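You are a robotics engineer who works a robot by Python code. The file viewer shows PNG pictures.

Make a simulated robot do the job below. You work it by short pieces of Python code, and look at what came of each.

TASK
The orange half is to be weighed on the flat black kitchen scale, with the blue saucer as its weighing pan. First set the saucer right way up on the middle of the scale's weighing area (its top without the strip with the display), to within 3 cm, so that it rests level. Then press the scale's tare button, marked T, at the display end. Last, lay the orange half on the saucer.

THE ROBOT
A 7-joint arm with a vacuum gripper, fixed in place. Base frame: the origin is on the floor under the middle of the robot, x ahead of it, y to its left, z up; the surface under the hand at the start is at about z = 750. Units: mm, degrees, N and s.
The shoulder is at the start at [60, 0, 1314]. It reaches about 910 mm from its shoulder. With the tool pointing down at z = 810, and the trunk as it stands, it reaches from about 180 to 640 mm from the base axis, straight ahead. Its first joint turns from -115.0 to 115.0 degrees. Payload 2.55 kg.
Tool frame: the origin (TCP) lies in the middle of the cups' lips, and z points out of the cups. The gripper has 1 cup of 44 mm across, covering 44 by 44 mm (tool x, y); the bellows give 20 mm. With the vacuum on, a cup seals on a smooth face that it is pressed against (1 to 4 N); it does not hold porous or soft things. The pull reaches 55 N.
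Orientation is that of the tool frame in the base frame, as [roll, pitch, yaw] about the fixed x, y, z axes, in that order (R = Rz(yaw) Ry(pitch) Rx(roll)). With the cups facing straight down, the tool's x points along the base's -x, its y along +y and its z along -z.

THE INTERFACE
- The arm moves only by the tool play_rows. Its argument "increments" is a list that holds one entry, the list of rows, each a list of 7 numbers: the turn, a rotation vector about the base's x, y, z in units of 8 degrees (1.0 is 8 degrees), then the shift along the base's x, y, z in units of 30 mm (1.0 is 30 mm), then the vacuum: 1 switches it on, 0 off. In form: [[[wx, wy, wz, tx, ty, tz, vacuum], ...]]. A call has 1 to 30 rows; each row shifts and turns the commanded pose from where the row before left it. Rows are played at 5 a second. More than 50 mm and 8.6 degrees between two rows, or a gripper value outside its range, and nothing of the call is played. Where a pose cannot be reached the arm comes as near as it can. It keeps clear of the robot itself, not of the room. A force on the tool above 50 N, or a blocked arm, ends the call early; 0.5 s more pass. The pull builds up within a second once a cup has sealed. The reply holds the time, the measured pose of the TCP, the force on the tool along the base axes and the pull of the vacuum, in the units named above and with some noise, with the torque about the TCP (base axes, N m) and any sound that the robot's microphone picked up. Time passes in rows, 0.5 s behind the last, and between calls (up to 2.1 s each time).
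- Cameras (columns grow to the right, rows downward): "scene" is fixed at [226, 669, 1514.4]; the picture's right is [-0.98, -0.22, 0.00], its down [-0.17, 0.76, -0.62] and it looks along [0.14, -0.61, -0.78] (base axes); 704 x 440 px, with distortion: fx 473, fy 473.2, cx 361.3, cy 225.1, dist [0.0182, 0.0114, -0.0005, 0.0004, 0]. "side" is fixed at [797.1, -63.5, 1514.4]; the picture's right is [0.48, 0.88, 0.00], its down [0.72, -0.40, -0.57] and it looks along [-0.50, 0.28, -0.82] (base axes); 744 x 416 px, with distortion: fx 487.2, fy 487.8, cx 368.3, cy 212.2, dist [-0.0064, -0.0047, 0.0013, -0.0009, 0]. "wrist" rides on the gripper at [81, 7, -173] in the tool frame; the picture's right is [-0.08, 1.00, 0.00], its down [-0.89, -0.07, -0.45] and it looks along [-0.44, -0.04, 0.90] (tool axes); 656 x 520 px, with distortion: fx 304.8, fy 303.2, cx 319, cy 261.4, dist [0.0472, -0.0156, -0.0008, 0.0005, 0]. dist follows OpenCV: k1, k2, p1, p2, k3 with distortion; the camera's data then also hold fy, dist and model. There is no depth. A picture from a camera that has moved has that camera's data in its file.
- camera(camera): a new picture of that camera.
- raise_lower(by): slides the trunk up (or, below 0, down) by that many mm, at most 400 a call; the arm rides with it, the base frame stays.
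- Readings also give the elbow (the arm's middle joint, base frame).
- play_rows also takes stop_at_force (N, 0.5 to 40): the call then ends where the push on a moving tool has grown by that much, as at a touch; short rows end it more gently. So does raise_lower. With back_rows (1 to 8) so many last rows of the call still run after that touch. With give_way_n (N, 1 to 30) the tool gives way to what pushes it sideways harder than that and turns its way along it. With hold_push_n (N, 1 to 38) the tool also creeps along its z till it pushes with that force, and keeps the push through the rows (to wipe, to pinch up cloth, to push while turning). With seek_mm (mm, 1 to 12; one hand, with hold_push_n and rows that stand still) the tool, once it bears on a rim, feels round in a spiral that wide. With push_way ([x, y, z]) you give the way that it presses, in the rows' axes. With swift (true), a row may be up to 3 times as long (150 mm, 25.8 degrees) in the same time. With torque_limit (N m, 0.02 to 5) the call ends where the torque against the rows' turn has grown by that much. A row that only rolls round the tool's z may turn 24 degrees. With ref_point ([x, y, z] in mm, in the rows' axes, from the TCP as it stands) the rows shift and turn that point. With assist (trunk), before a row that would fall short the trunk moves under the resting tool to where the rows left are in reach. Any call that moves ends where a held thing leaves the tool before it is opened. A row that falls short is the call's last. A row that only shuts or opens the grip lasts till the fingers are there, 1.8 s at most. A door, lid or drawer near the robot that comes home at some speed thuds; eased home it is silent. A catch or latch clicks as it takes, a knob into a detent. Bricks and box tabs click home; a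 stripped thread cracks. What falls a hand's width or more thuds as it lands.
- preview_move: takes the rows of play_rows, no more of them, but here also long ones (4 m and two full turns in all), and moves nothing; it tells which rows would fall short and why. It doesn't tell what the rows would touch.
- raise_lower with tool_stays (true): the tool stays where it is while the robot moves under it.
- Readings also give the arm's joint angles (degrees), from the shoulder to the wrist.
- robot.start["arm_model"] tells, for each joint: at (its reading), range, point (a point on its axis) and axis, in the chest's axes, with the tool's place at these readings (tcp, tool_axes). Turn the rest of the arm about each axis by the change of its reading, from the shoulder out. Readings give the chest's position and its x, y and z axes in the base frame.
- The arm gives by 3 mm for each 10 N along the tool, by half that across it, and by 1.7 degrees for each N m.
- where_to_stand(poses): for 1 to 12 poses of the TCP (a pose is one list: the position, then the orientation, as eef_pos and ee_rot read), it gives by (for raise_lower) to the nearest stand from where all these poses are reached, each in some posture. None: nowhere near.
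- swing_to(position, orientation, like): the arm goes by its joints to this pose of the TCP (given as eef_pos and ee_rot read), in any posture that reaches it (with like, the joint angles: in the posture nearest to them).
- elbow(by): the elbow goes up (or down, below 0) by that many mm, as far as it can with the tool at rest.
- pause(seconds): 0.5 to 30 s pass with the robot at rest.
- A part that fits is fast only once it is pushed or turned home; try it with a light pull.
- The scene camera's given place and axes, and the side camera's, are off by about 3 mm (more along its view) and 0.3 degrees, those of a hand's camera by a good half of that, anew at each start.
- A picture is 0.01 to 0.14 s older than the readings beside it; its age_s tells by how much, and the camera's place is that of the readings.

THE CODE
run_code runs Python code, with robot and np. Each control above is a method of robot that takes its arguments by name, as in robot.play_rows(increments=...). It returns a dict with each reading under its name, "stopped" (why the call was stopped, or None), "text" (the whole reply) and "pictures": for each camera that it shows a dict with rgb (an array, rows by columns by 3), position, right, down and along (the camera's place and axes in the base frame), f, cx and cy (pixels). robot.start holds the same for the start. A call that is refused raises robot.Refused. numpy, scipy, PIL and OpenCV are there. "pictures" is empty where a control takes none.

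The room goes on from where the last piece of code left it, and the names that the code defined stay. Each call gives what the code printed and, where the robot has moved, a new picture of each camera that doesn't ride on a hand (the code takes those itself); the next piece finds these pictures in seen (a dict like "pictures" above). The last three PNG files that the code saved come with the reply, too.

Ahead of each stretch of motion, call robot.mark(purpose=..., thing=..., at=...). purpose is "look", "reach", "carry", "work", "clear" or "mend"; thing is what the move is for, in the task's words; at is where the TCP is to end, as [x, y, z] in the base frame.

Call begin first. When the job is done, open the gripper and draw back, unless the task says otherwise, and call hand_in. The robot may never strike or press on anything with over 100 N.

Request:
begin()

```text
The code runs in /workdir/runs/start0.
t: 0.0
eef_pos: [416.4, -67.7, 1053.1]
ee_rot: [-180.0, 0.0, 180.0]
contact_force: [0.2, -0.6, 0.9]
torque: [0.02, 0.01, -0.01]
pull: 0.0
joint angles: [10.9, 9.6, 29.8, 106.2, 0.0, 34.3, -10.9]
elbow: [215.3, -27.5, 1566.1]
trunk travel left (down, up): [-866.0, 124.0]
chest position: [1.6, 1.5, 1313.8]
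chest axes: [[1.0, -0.0002, -0.0006], [0.0002, 1.0, -0.0008], [0.0006, 0.0008, 1.0]]
at 0 s; pictures: scene, side
```

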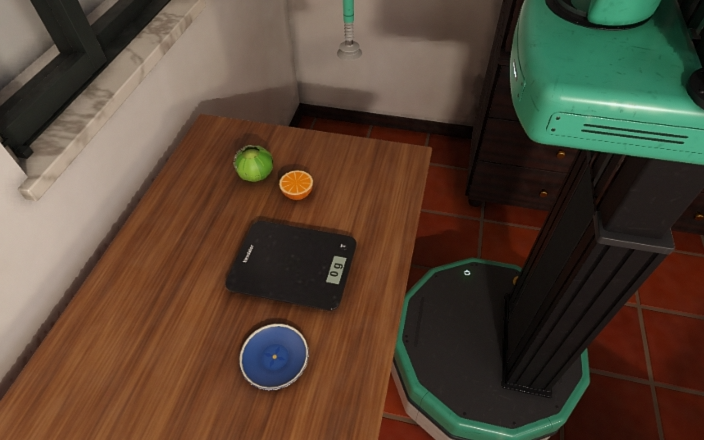

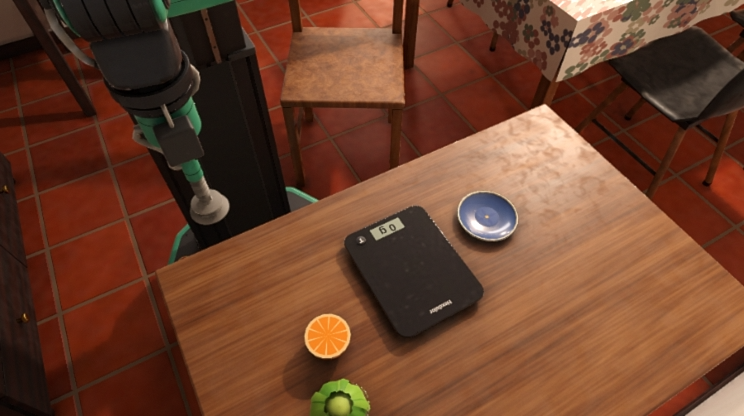

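```python
import cv2
from PIL import Image
print(robot.start.keys())
print(robot.start['text'])
print(robot.start['arm_model'])
P={}
for c in ['scene','side','wrist']:
    r=robot.camera(camera=c)
    P[c]=r['pictures'][c]
    print(c,{k:v for k,v in P[c].items() if k!='rgb'})
def crop(p,box,s,name):
    im=Image.fromarray(p['rgb'] if isinstance(p,dict) else p).crop(box)
    im=im.resize((im.width*s,im.height*s),Image.BICUBIC); im.save(name)
crop(P['scene'],(200,130,400,410),4,'a.png')
crop(P['side'],(290,170,540,416),4,'b.png')
crop(P['wrist'],(0,0,656,520),2,'c.png')
```

```text
dict_keys(['stopped', 'text', 't', 'eef_pos', 'ee_rot', 'contact_force', 'torque', 'pull', 'joint angles', 'elbow', 'trunk travel left (down, up)', 'chest position', 'chest axes', 'pictures', 'arm_model'])
t: 0.0
eef_pos: [416.4, -67.7, 1053.1]
ee_rot: [-180.0, 0.0, 180.0]
contact_force: [0.2, -0.6, 0.9]
torque: [0.02, 0.01, -0.01]
pull: 0.0
joint angles: [10.9, 9.6, 29.8, 106.2, 0.0, 34.3, -10.9]
elbow: [215.3, -27.5, 1566.1]
trunk travel left (down, up): [-866.0, 124.0]
chest position: [1.6, 1.5, 1313.8]
chest axes: [[1.0, -0.0002, -0.0006], [0.0002, 1.0, -0.0008], [0.0006, 0.0008, 1.0]]
{'at': [10.9, 9.6, 29.85, 106.21, 0.0, 34.34, -10.89], 'range': [[-112.0, 112.0], [-18.0, 155.0], [-26.0, 95.0], [2.0, 147.0], [-164.0, 164.0], [-115.0, 55.0], [-172.0, 172.0]], 'point': [[59.3, -1.0, -99.7], [59.2, -1.1, 0.3], [84.8, -6.2, 154.9], [209.7, -30.3, 253.4], [294.8, -46.7, 190.0], [414.0, -69.4, 12.5], [414.1, -69.4, -57.5]], 'axis': [[0.0006, 0.0008, -1.0], [0.1892, 0.9819, 0.0009], [0.1892, 0.9819, 0.0009], [0.1892, 0.9819, 0.0009], [0.5544, -0.106, -0.8255], [0.1891, 0.982, 0.0009], [0.0006, 0.0008, -1.0]], 'slides': [False, False, False, False, False, False, False], 'tcp': [414.2, -69.2, -260.5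], 'tool_axes': [[-1.0, 0.0002, -0.0006], [0.0002, 1.0, 0.0008], [0.0006, 0.0008, -1.0]]}
scene {'position': array([ 226. ,  669. , 1514.4]), 'right': array([-0.9761, -0.2174,  0.    ]), 'down': array([-0.1698,  0.7626, -0.6241]), 'along': array([ 0.1357, -0.6092, -0.7813]), 'f': 473.0, 'cx': 361.3, 'cy': 225.1, 'fy': 473.2, 'dist': array([ 0.0182,  0.0114, -0.0005,  0.0004,  0.    ]), 'model': 'radial', 'age_s': 0.04}
side {'position': array([ 797.1,  -63.5, 1514.4]), 'right': array([0.4832, 0.8755, 0.    ]), 'down': array([ 0.7165, -0.3954, -0.5747]), 'along': array([-0.5031,  0.2777, -0.8184]), 'f': 487.2, 'cx': 368.3, 'cy': 212.2, 'fy': 487.8, 'dist': array([-0.0064, -0.0047,  0.0013, -0.0009,  0.    ]), 'model': 'radial', 'age_s': 0.035}
wrist {'position': array([ 335. ,  -60.7, 1226.9]), 'right': array([ 0.0792,  0.9968, -0.0023]), 'down': array([ 0.8929, -0.0699,  0.4447]), 'along': array([ 0.4432, -0.0373, -0.8957]), 'f': 304.8, 'cx': 319.0, 'cy': 261.4, 'fy': 303.2, 'dist': array([ 0.0472, -0.0156, -0.0008,  0.0005,  0.    ]), 'model': 'radial', 'age_s': 0.035}
at 0 s; pictures: a.png, b.png, c.png
```

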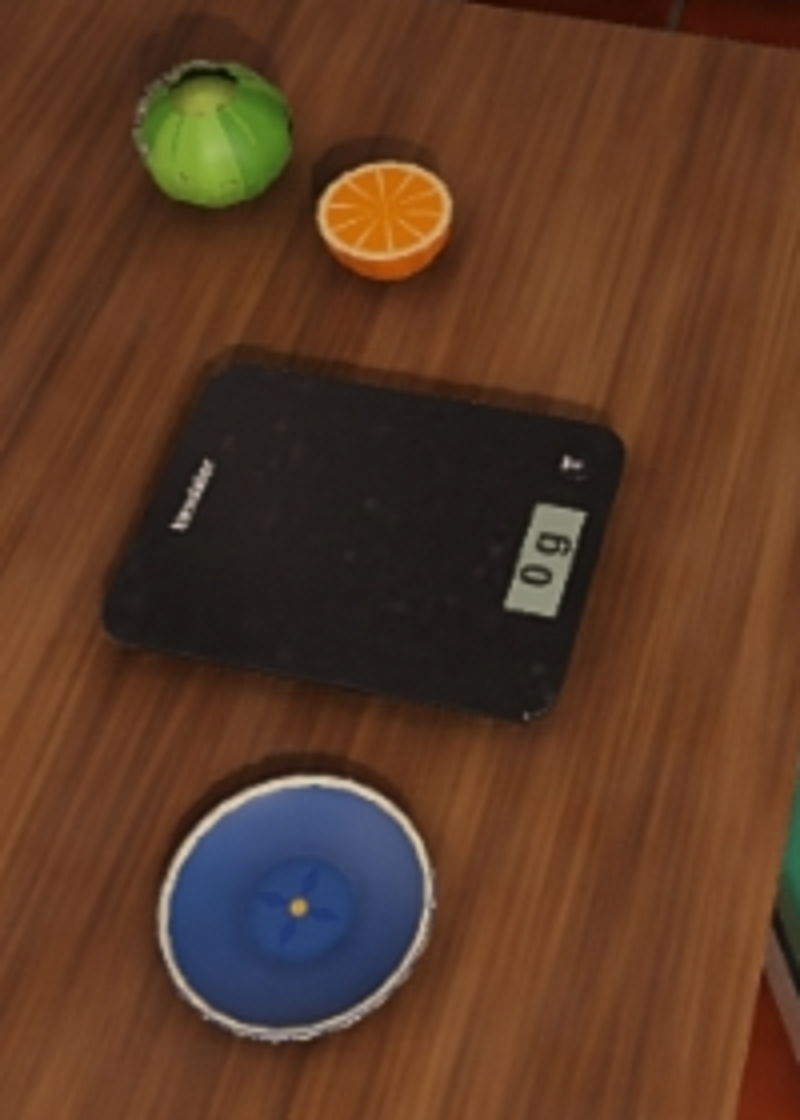

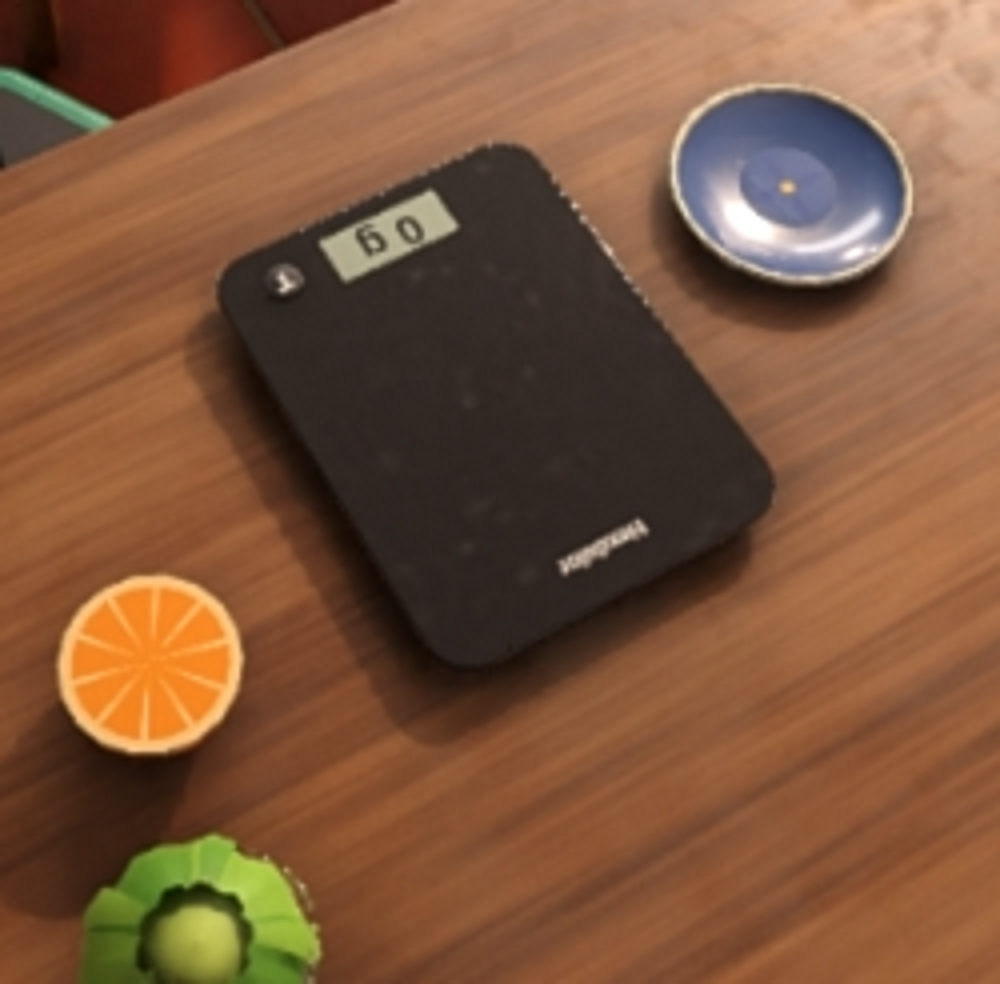

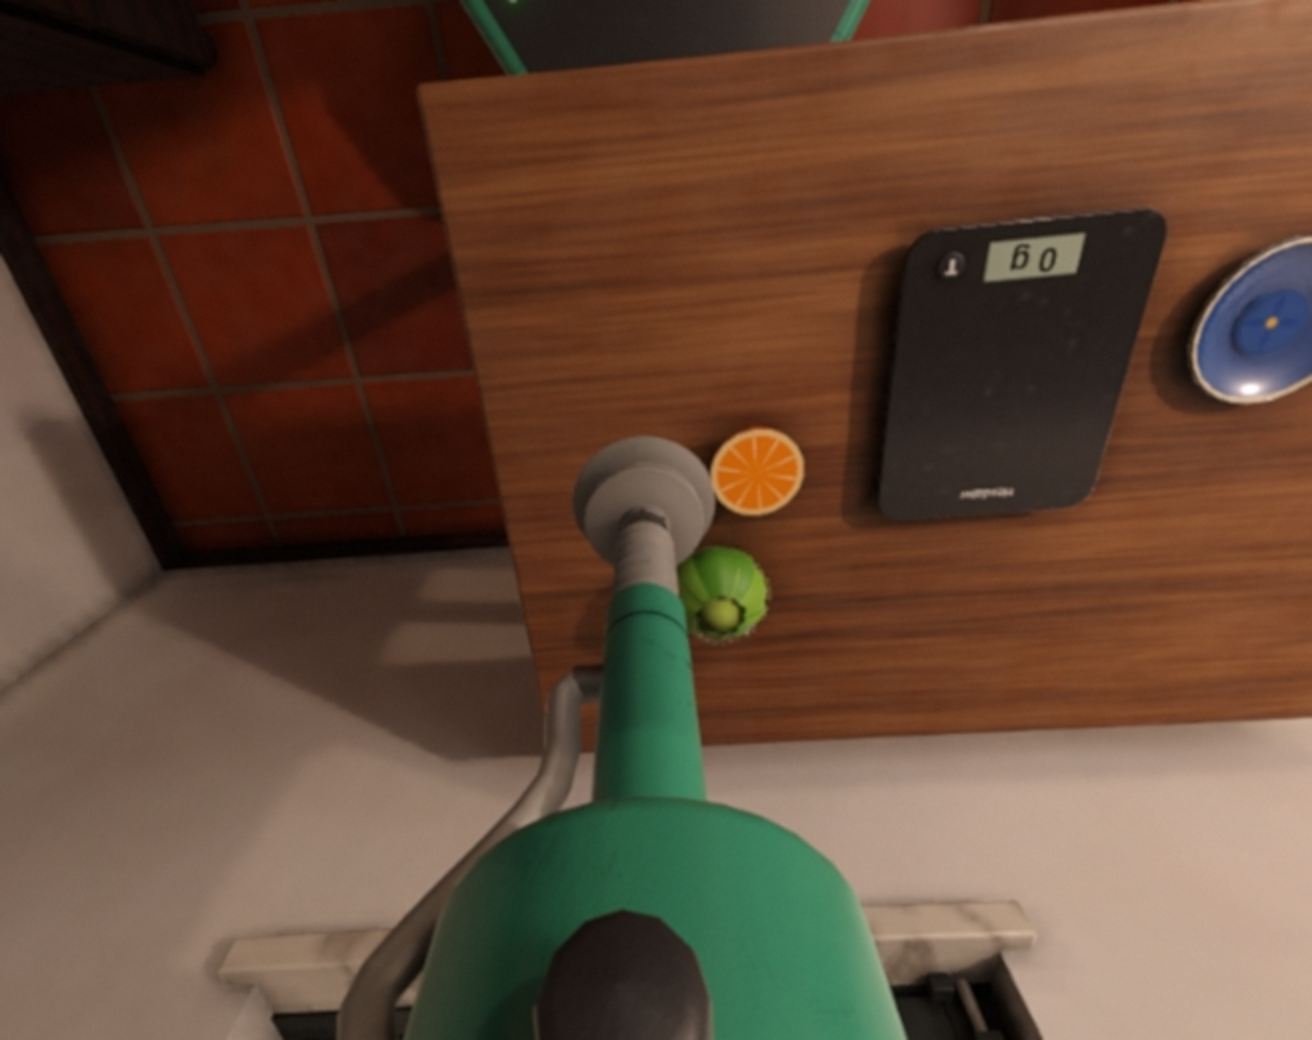

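```python
def Kof(p): return np.array([[p['f'],0,p['cx']],[0,p.get('fy',p['f']),p['cy']],[0,0,1.]])
def ray(p,uv):
    n=cv2.undistortPoints(np.array([[uv]],float),Kof(p),np.array(p['dist'],float))[0,0]
    d=n[0]*p['right']+n[1]*p['down']+p['along']; return np.array(p['position'],float),d/np.linalg.norm(d)
def proj(p,X):
    X=np.atleast_2d(X)-p['position']; R=np.array([p['right'],p['down'],p['along']])
    return cv2.projectPoints(X@R.T,np.zeros(3),np.zeros(3),Kof(p),np.array(p['dist'],float))[0][:,0]
def onz(p,uv,z):
    o,d=ray(p,uv); return o+d*(z-o[2])/d[2]
def tri(obs):
    A=np.zeros((3,3));b=np.zeros(3);rs=[]
    for p,uv in obs:
        o,d=ray(p,uv);M=np.eye(3)-np.outer(d,d);A+=M;b+=M@o;rs.append((o,M))
    X=np.linalg.solve(A,b); return X.round(1),[round(float(np.linalg.norm(M@(X-o))),1) for o,M in rs]
sc=lambda u,v:(P['scene'],(200+u/4-.5,130+v/4-.5))
sd=lambda u,v:(P['side'],(290+u/4-.5,170+v/4-.5))
wr=lambda u,v:(P['wrist'],(u/2-.5,v/2-.5))
pts={'saucer':[sc(299,907),sd(787,187),wr(1272,323)],
'orange':[sc(385,211),sd(151,662),wr(758,472)],
'T':[sc(573,464),sd(285,279),wr(952,265)],
'd1':[sc(540,503),sd(346,283),wr(985,282)],
'd2':[sc(586,510),sd(319,239),wr(990,242)],
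'd3':[sc(555,618),sd(431,189),wr(1085,233)],
'd4':[sc(503,608),sd(459,230),wr(1077,274)],
'logo':[sc(194,495),sd(603,546),wr(987,493)]}
for k,v in pts.items(): print(k,tri(v),tri(v[:2]))
crop(P['scene'],(215,205,365,320),8,'a.png')
crop(P['side'],(335,195,495,345),7,'b.png')
crop(P['wrist'],(420,90,656,275),5,'c.png')
```

```text
saucer (array([442.7, 385.4, 754.1]), [3.6, 3.2, 1.2]) (array([442.7, 384.9, 752.5]), [3.3, 3.3])
orange (array([517.6,  15.7, 781.1]), [2.9, 2.6, 1.3]) (array([517.7,  14.7, 780.3]), [2.6, 2.6])
T (array([381.5, 147.7, 769.2]), [2.8, 2.9, 0.5]) (array([381.7, 147.4, 768.9]), [2.8, 2.8])
d1 (array([393.9, 172.1, 766.1]), [4.5, 3.7, 1.5]) (array([393.4, 171.2, 764.5]), [4.0, 4.0])
d2 (array([369.4, 171.6, 767.5]), [2.9, 2.9, 0.1]) (array([369.4, 171.6, 767.5]), [2.9, 2.9])
d3 (array([369.5, 232.1, 766.3]), [2.9, 2.6, 0.9]) (array([369.4, 231.6, 765.3]), [2.7, 2.7])
d4 (array([394.8, 232.3, 766.3]), [3.4, 3.0, 1.7]) (array([394.6, 231.3, 764.4]), [3.0, 3.0])
logo (array([557.3, 202.6, 765.6]), [3.2, 2.9, 1.1]) (array([557.4, 202. , 764.6]), [3.0, 3.0])
at 0 s; pictures: a.png, b.png, c.png
```

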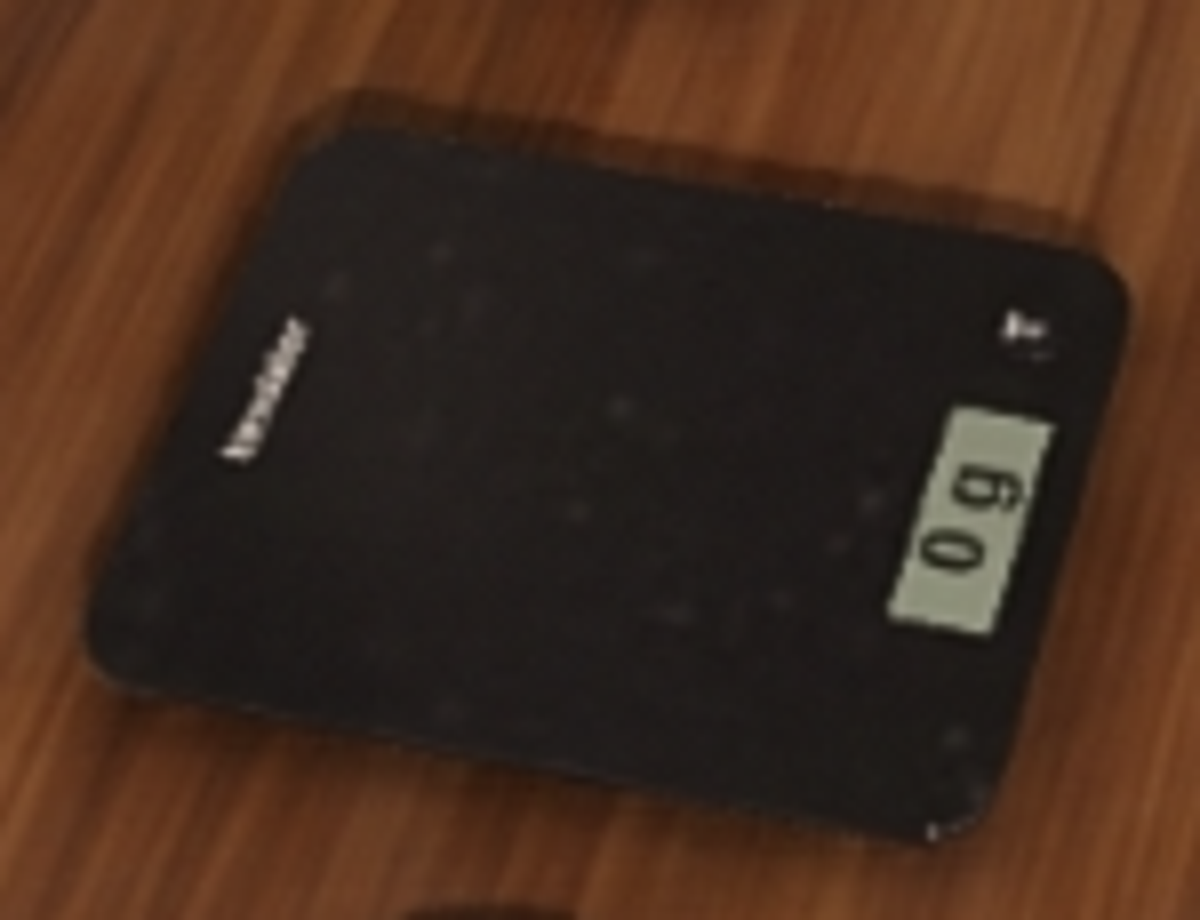

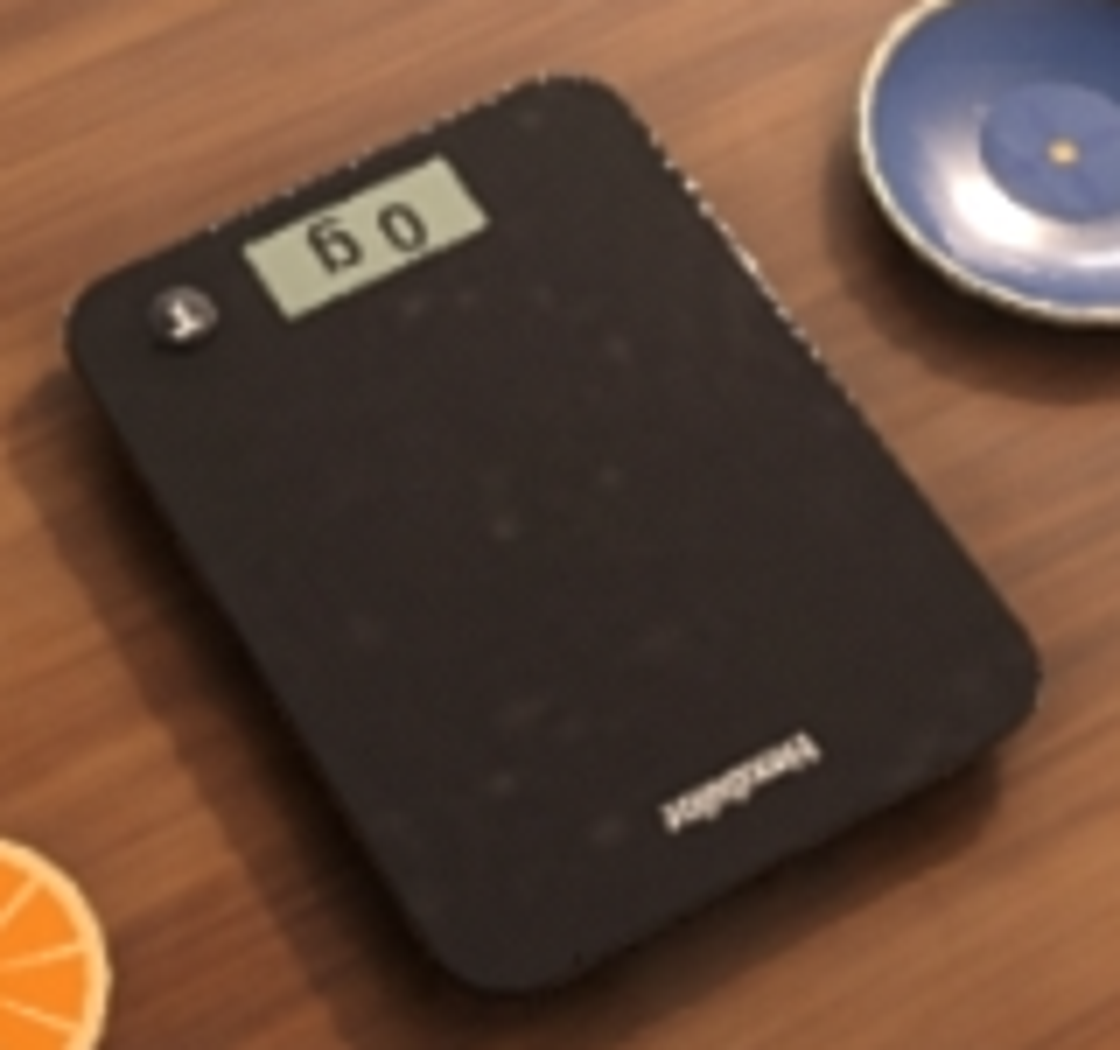

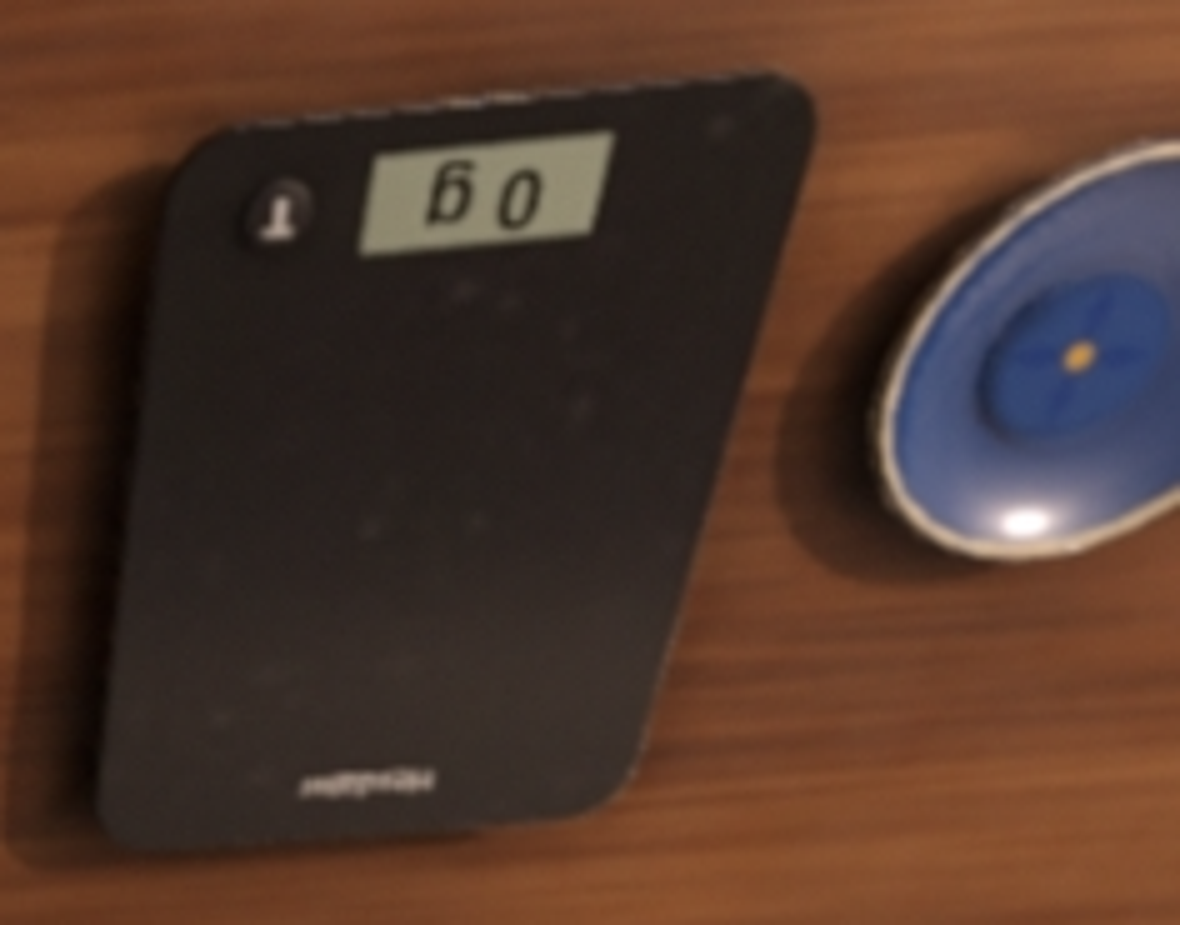

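```python
def ortho(p,z,xr,yr,s=2,grid=50):
    xs=np.arange(xr[0],xr[1],1/s);ys=np.arange(yr[0],yr[1],1/s)
    Y,X=np.meshgrid(ys,xs)
    uv=proj(p,np.c_[X.ravel(),Y.ravel(),np.full(X.size,z)]).reshape(X.shape+(2,)).astype(np.float32)
    im=cv2.remap(p['rgb'],uv[...,0],uv[...,1],cv2.INTER_CUBIC).copy()
    for x in range(int(np.ceil(xr[0]/grid))*grid,xr[1],grid):
        for y in range(int(np.ceil(yr[0]/grid))*grid,yr[1],grid):
            c=(int((y-yr[0])*s),int((x-xr[0])*s))
            cv2.drawMarker(im,c,(0,255,255),cv2.MARKER_CROSS,7,1)
            cv2.putText(im,f"{x},{y}",(c[0]+3,c[1]-3),0,0.33,(0,255,255),1)
    return im
for c,n in zip(['scene','side','wrist'],'abc'):
    Image.fromarray(ortho(P[c],767,(330,620),(-40,470),2.5)).save(n+'.png')
print(robot.where_to_stand(poses=[[443,385,750,180,0,180],[443,385,850,180,0,180],[490,202,770,180,0,180],[381,148,750,180,0,180],[518,16,770,180,0,180],[518,16,880,180,0,180]]))
print(robot.preview_move(increments=[[[0,0,0,(443-416.4)/30,(385+67.7)/30,(830-1053)/30,0],[0,0,0,0,0,-85/30,0]]])['text'])
```

```text
{'stopped': None, 'text': 'by: -200.0', 'by': -200.0, 'pictures': {}}
every row is in reach
at 0 s; pictures: scene, side, a.png, b.png, c.png
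```

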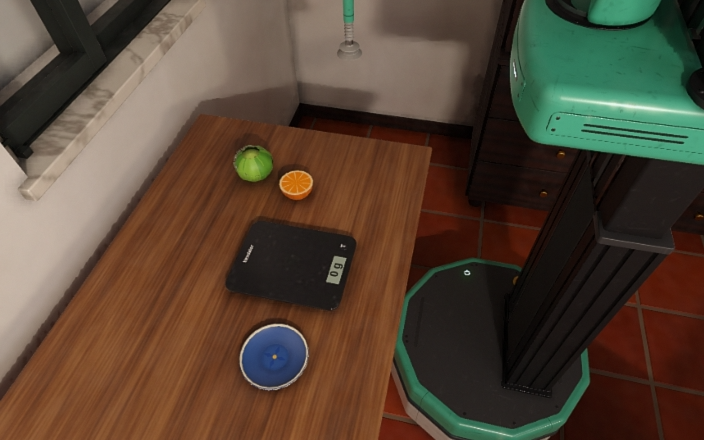

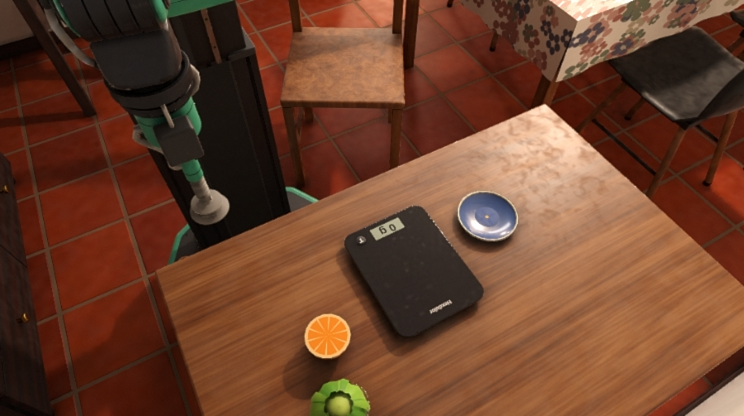

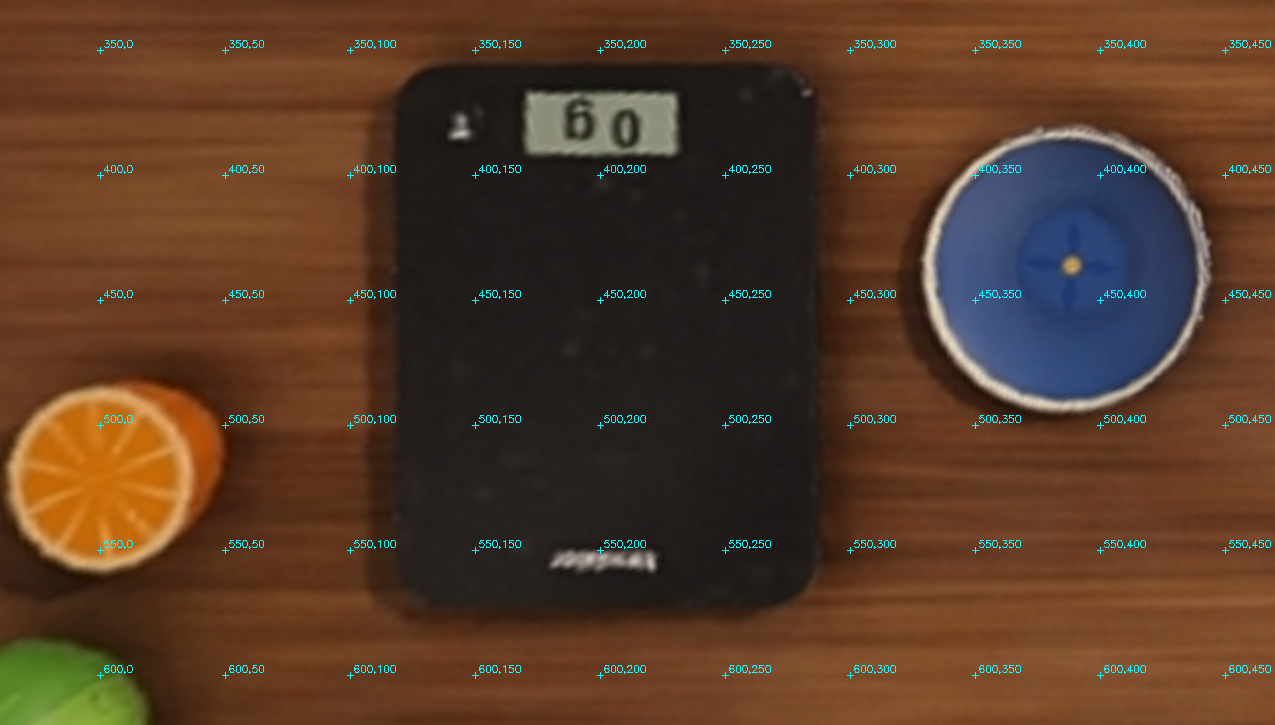

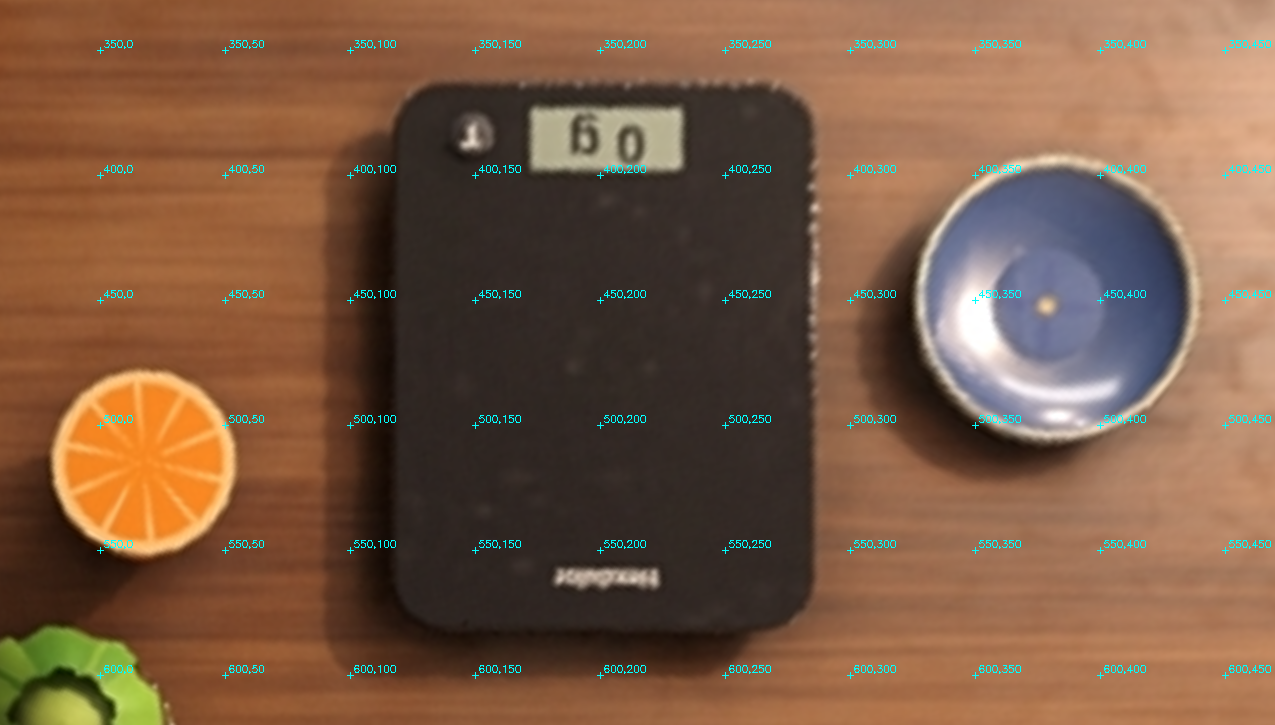

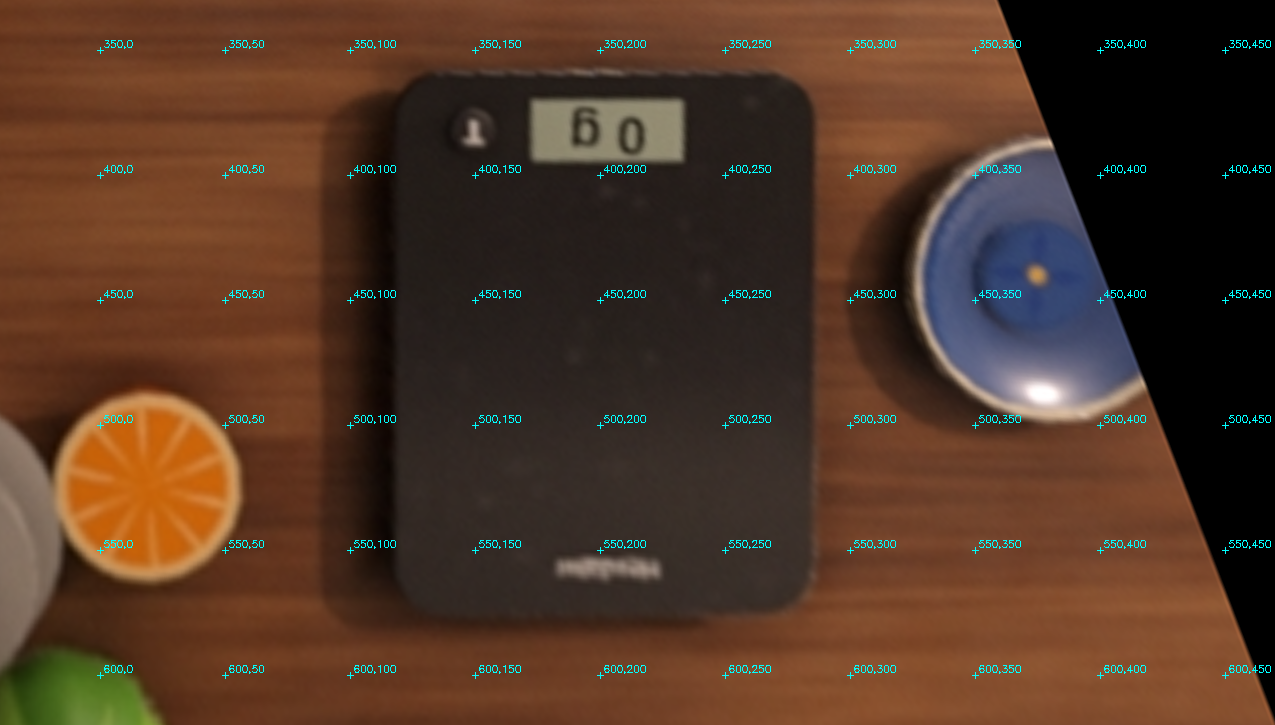

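```python
def prev(ps,start=None):
    cur=np.array(start if start is not None else robot.start['eef_pos'],float);rows=[]
    for p in ps:
        p=np.array(p,float);rows.append([0,0,0,*((p-cur)/30),0]);cur=p
    return robot.preview_move(increments=[rows])['text']
print(prev([(442,384,830),(442,384,740),(442,384,830),(491,202,830),(491,202,765),(491,202,830),(382,148,800),(382,148,745),(382,148,830),(518,16,830),(518,16,770),(518,16,860),(491,202,860),(491,202,795),(491,202,950)]))
for z in (730,710,690,670): print(z,prev([(442,384,830),(442,384,z)]))
for ps in ([[443,385,750,180,0,180]],[[490,202,770,180,0,180]],[[381,148,750,180,0,180]]): print(robot.where_to_stand(poses=ps)['text'])
```

```text
every row is in reach
730 every row is in reach
710 every row is in reach
690 would fall short: row 2 (row 2: the arm would meet the robot's body; short by 24.0 mm and 0.0 degrees; the last pose is in reach with the trunk moved by -150.0 mm; with assist the robot looks for a place from which the rows are in reach)
670 would fall short: row 2 (row 2: the arm would meet the robot's body; short by 43.0 mm and 0.0 degrees; the last pose is in reach with the trunk moved by -150.0 mm; with assist the robot looks for a place from which the rows are in reach)
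by: -300.0
by: -100.0
by: 0.0
at 0 s; pictures: scene, side
```

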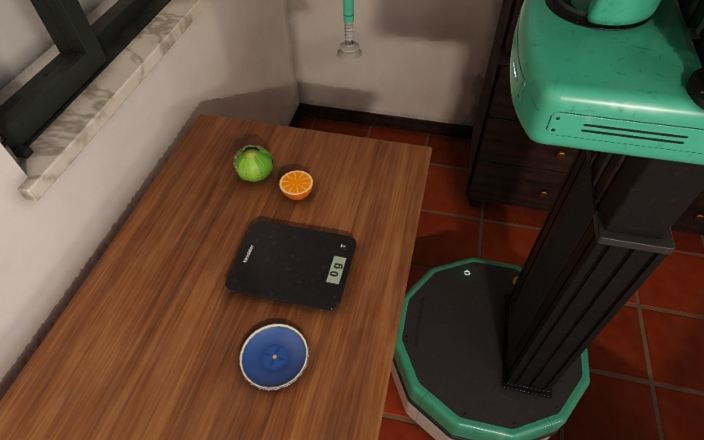

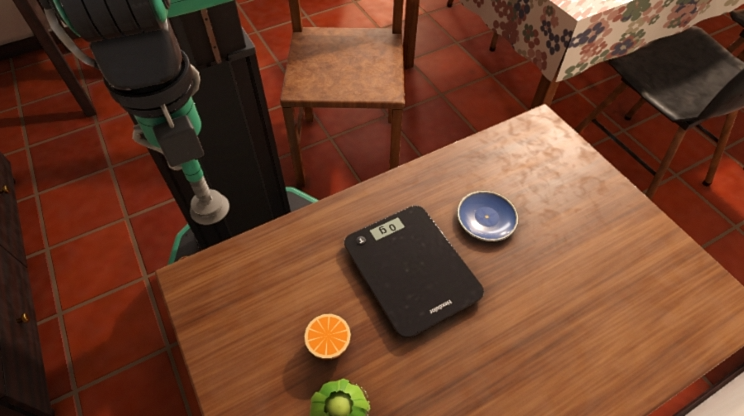

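```python
from scipy.special import comb
def show(r):
    print({k:r.get(k) for k in ['stopped','t','eef_pos','ee_rot','contact_force','torque','pull','joint angles','chest position']})
def bez(ctrl,vac,vmax=42,nmin=4):
    C=np.array(ctrl,float);n=len(C)-1;t=np.linspace(0,1,400)[:,None]
    B=sum(comb(n,i)*t**i*(1-t)**(n-i)*C[i] for i in range(n+1))
    s=np.r_[0,np.cumsum(np.linalg.norm(np.diff(B,axis=0),axis=1))]
    N=max(nmin,int(np.ceil(1.5*s[-1]/vmax)))
    u=np.linspace(0,1,N+1);q=(3*u**2-2*u**3)*s[-1]
    W=np.c_[[np.interp(q,s,B[:,k]) for k in range(3)]].T
    return [[0,0,0,*map(float,d/30),vac] for d in np.diff(W,axis=0)],W
p0=np.array(robot.start['eef_pos'])
rows,W=bez([p0,(442,384,960),(442,384,840)],0,vmax=46)
print(len(rows),robot.preview_move(increments=[rows])['text'])
robot.mark(purpose='reach',thing='blue saucer',at=[442,384,754])
r=robot.play_rows(increments=[rows]);print(r['text'])
w1=robot.camera(camera='wrist')['pictures']['wrist']
crop(w1,(0,0,656,520),2,'a.png')
Image.fromarray(ortho(w1,755,(370,520),(310,460),6,25)).save('b.png')
```

```text
18 every row is in reach
t: 4.2
eef_pos: [442.7, 385.8, 837.9]
ee_rot: [-179.9, -0.1, 180.0]
contact_force: [1.0, -0.7, 0.0]
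torque: [0.0, -0.01, 0.01]
pull: 0.0
joint angles: [-45.0, 71.9, 18.1, 48.8, 0.1, 41.2, 45.0]
elbow: [274.9, 214.8, 1330.5]
joints allow a turn about the tool's z of: [120.0, -210.0]
trunk travel left (down, up): [-866.0, 124.0]
chest position: [1.7, 3.6, 1314.4]
chest axes: [[1.0, 0.0, -0.001], [0.0, 1.0, -0.0028], [0.001, 0.0028, 1.0]]
at 4 s; pictures: scene, side, a.png, b.png
```

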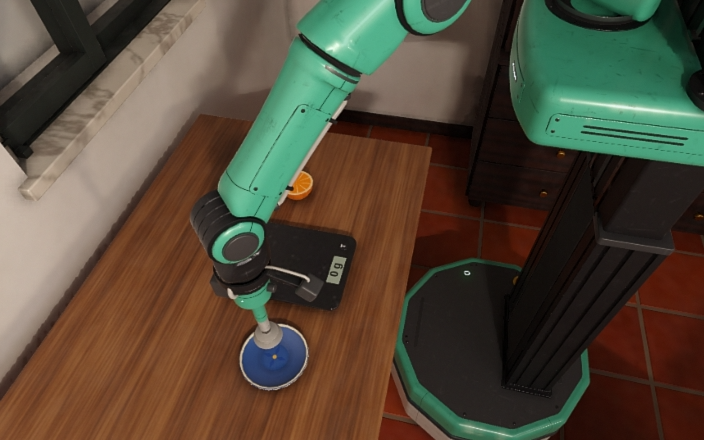

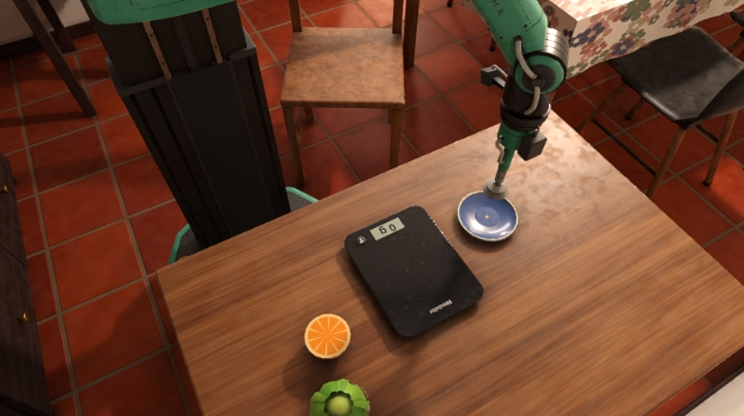

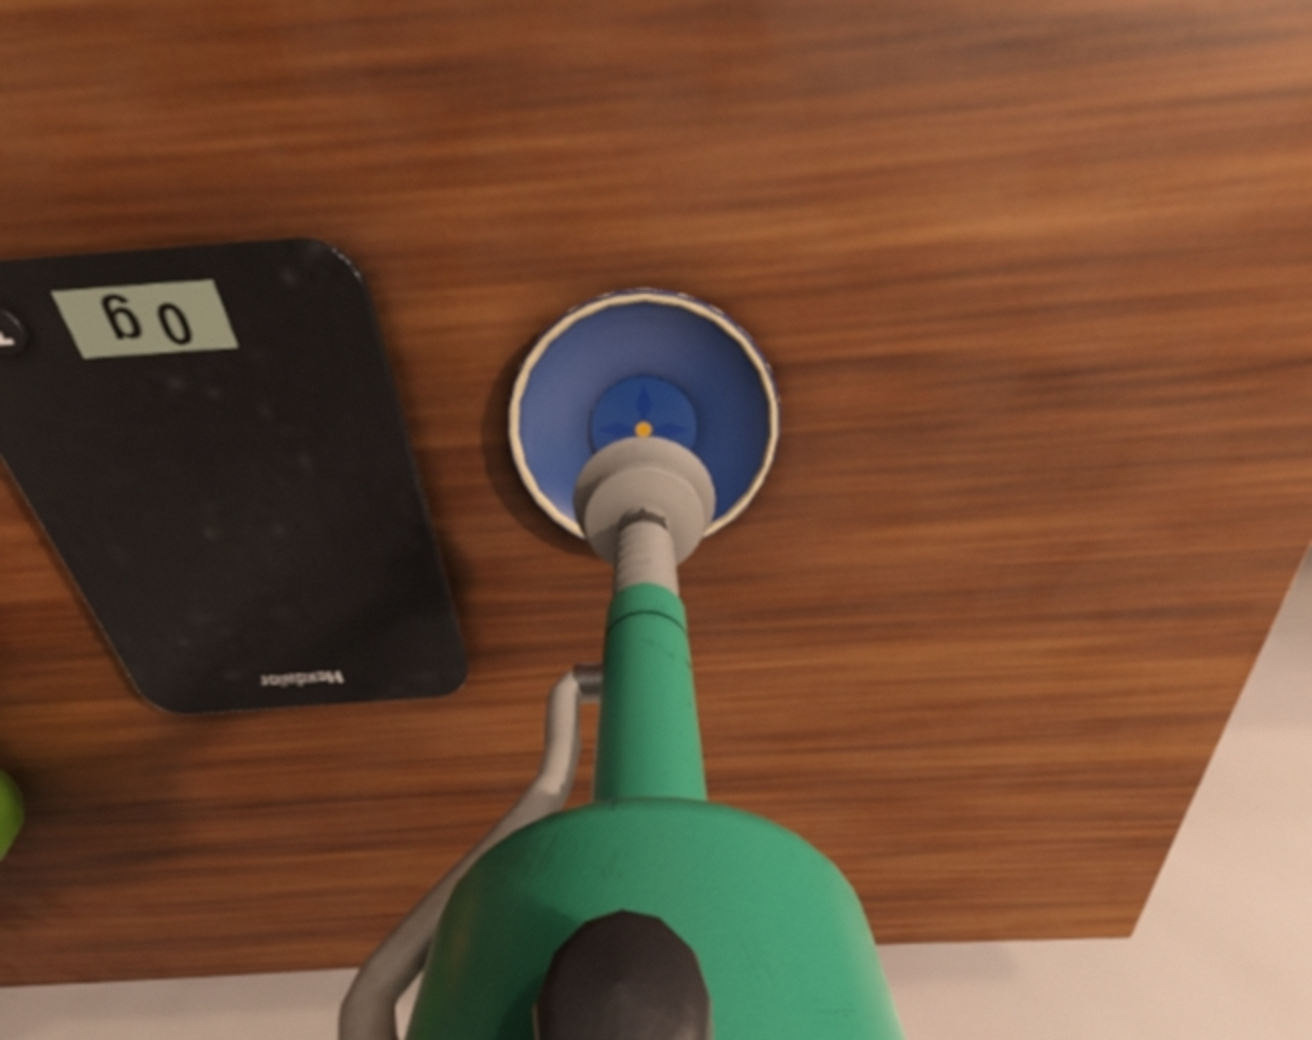

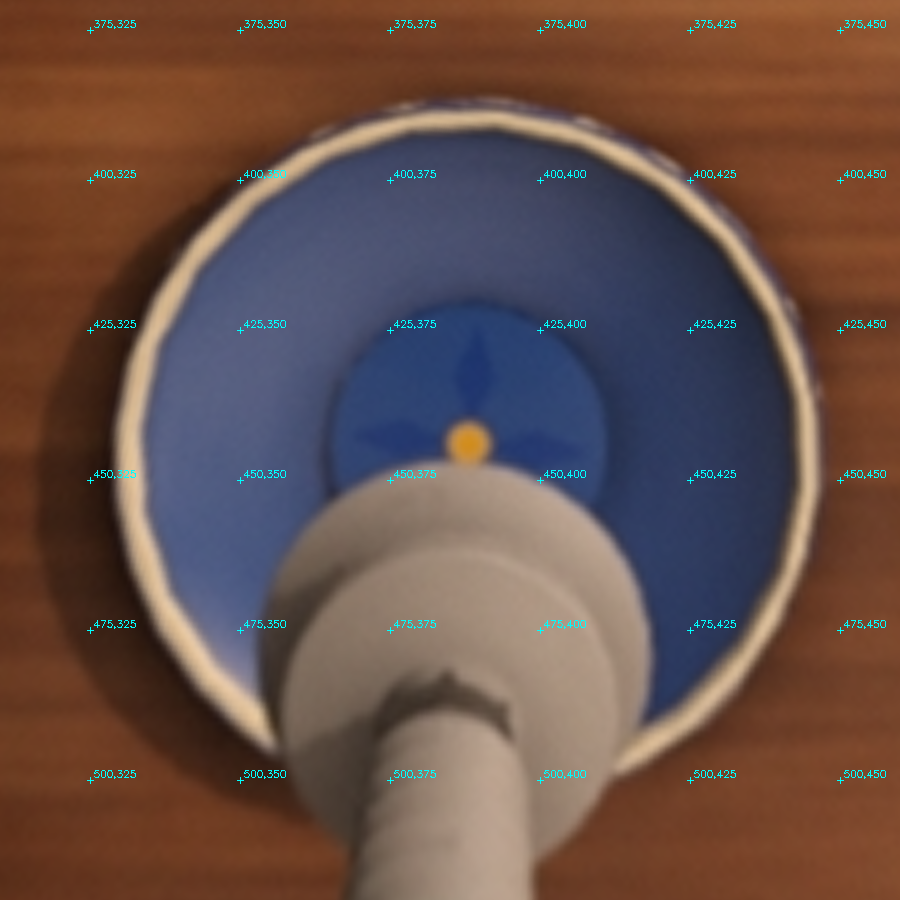

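```python
w=lambda p,u,v:(p,(u/2-.5,v/2-.5))
print(tri([w(w1,644,429),pts['saucer'][2]]),tri([w(w1,644,429)]+pts['saucer']))
for k,uv in {'d1':(84,359),'d2':(51,291),'d3':(213,280),'d4':(238,348),'logo':(302,679)}.items():
    print(k,tri([w(w1,*uv),pts[k][2]]),tri([w(w1,*uv)]+pts[k]))
rc=robot.camera(camera='wrist');print(rc['text']);w1=rc['pictures']['wrist']
e=np.array(r['eef_pos'])
a=np.linspace(0,2*np.pi,60);circ=lambda c,R:np.array(c)+R*np.c_[np.cos(a),np.sin(a),0*a]
def over(p,box,s,curves,name):
    im=Image.fromarray(p['rgb']).crop(box);im=np.array(im.resize((im.width*s,im.height*s),Image.BICUBIC))
    for X in curves:
        for u,v in proj(p,X): cv2.circle(im,(int((u+.5-box[0])*s),int((v+.5-box[1])*s)),1,(0,255,0),-1)
    Image.fromarray(im).save(name)
over(w1,(260,160,390,300),6,[circ(e,22)],'a.png')
over(seen['scene'],(230,305,320,395),9,[circ(e,22),circ((443.5,387,753),2)],'b.png')
over(seen['side'],(445,160,535,250),9,[circ(e,22),circ((443.5,387,753),2)],'c.png')
```

```text
(array([443.7, 388.2, 753.1]), [0.5, 0.5]) (array([443. , 386.3, 753.8]), [2.1, 4.4, 2.6, 0.8])
d1 (array([395.2, 173.8, 766. ]), [0.6, 0.6]) (array([394.4, 172.4, 765.7]), [1.7, 5.2, 3.0, 1.4])
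d2 (array([370.3, 173. , 764.9]), [0.8, 0.8]) (array([369.7, 172.2, 766.3]), [2.0, 3.8, 2.1, 0.4])
d3 (array([370.6, 233.8, 765.3]), [0.8, 0.8]) (array([370. , 232.6, 765.6]), [1.8, 3.6, 1.8, 0.9])
d4 (array([395.4, 234.2, 766.4]), [0.3, 0.3]) (array([395. , 232.7, 765.7]), [1.2, 3.9, 2.5, 1.6])
logo (array([558.5, 204.4, 765.4]), [0.9, 0.9]) (array([557.9, 203.2, 765.5]), [2.1, 4.0, 2.2, 0.8])
taken
at 4 s; pictures: a.png, b.png, c.png
```

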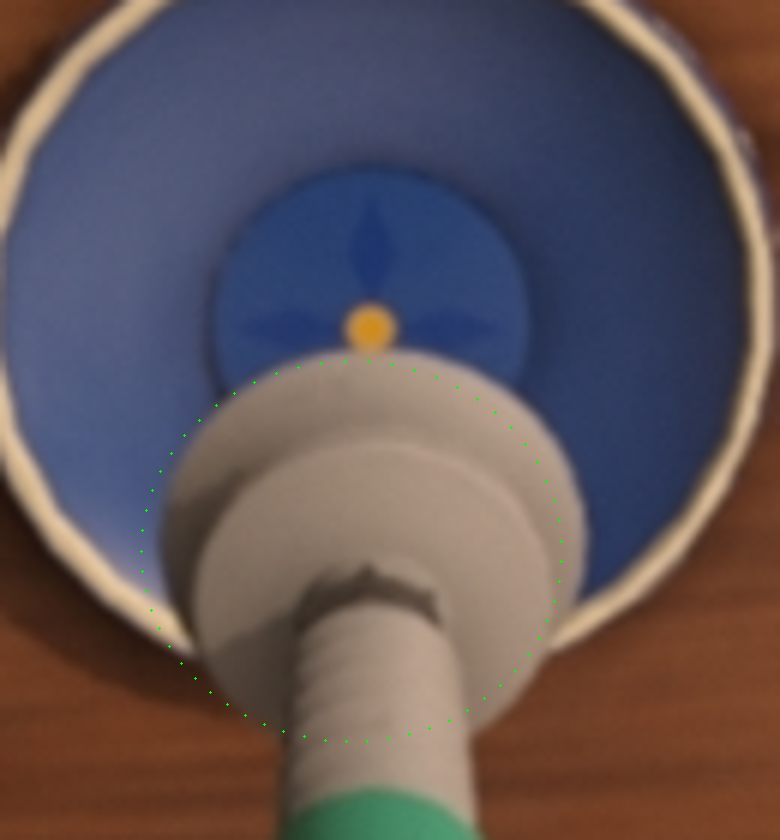

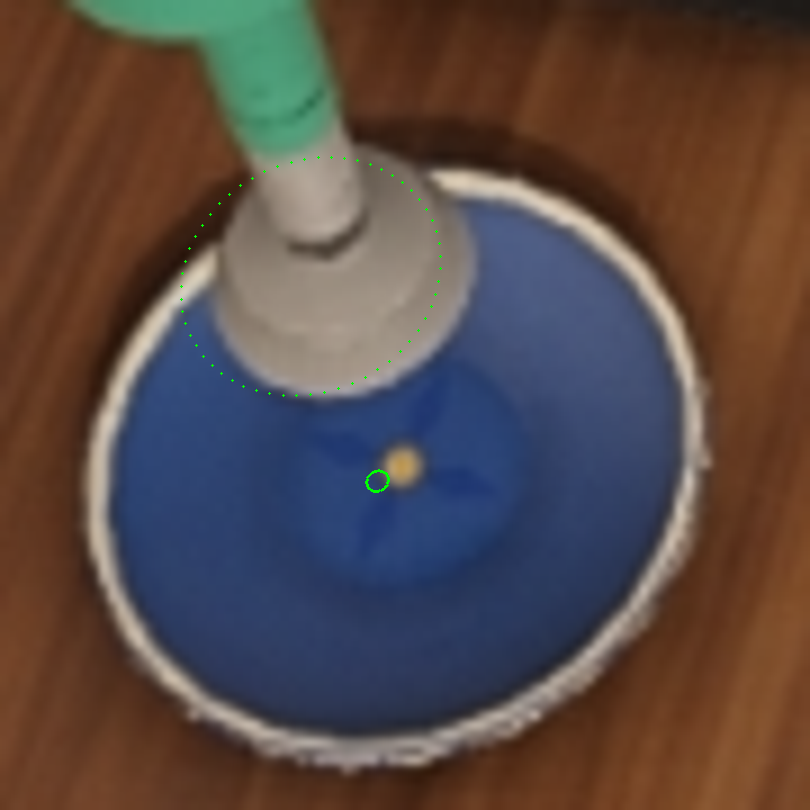

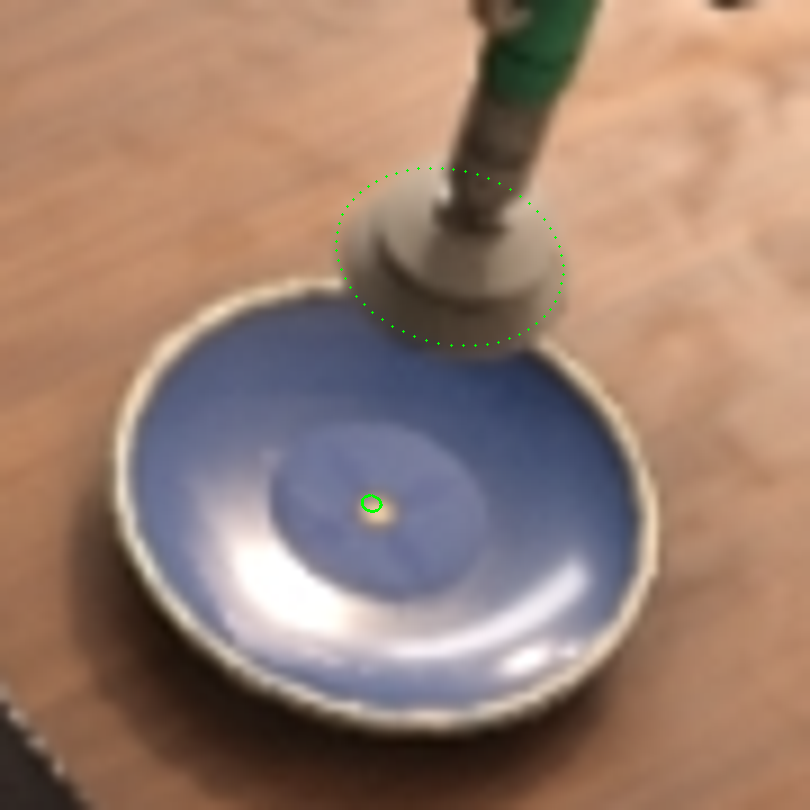

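```python
robot.mark(purpose='reach',thing='blue saucer',at=[444,385.7,752])
rows,W=bez([e,(444,385.7,800),(444,385.7,764)],0,vmax=28)
r=robot.play_rows(increments=[rows]);show(r)
r=robot.play_rows(increments=[[[0,0,0,0,0,-3/30,1]]*9],stop_at_force=3.5);print(r['text'])
```

```text
{'stopped': None, 't': 5.5, 'eef_pos': [442.7, 383.6, 764.5], 'ee_rot': [-179.9, -0.1, 180.0], 'contact_force': [-0.1, -0.3, -0.1], 'torque': [0.0, -0.05, 0.04], 'pull': 0.1, 'joint angles': [-44.8, 88.3, 13.3, 36.7, 0.1, 41.7, 44.8], 'chest position': [1.7, 3.5, 1314.5]}
t: 6.6
eef_pos: [440.5, 380.7, 762.4]
ee_rot: [-179.9, -0.2, 180.0]
contact_force: [-1.1, -0.2, -0.5]
torque: [-0.05, 0.02, -0.01]
pull: 55.4
joint angles: [-44.9, 90.3, 12.3, 35.2, 0.0, 42.5, 44.9]
elbow: [274.5, 213.1, 1245.1]
joints allow a turn about the tool's z of: [120.0, -210.0]
trunk travel left (down, up): [-866.0, 124.0]
chest position: [-1.7, 1.2, 1314.4]
chest axes: [[1.0, 0.0, 0.0019], [0.0, 1.0, -0.0003], [-0.0019, 0.0003, 1.0]]
stopped in row 3: the force on the tool changed by as much as was asked; the commanded pose now lies on the row's line, as far along as the tool got
at 7 s; pictures: scene, side
```

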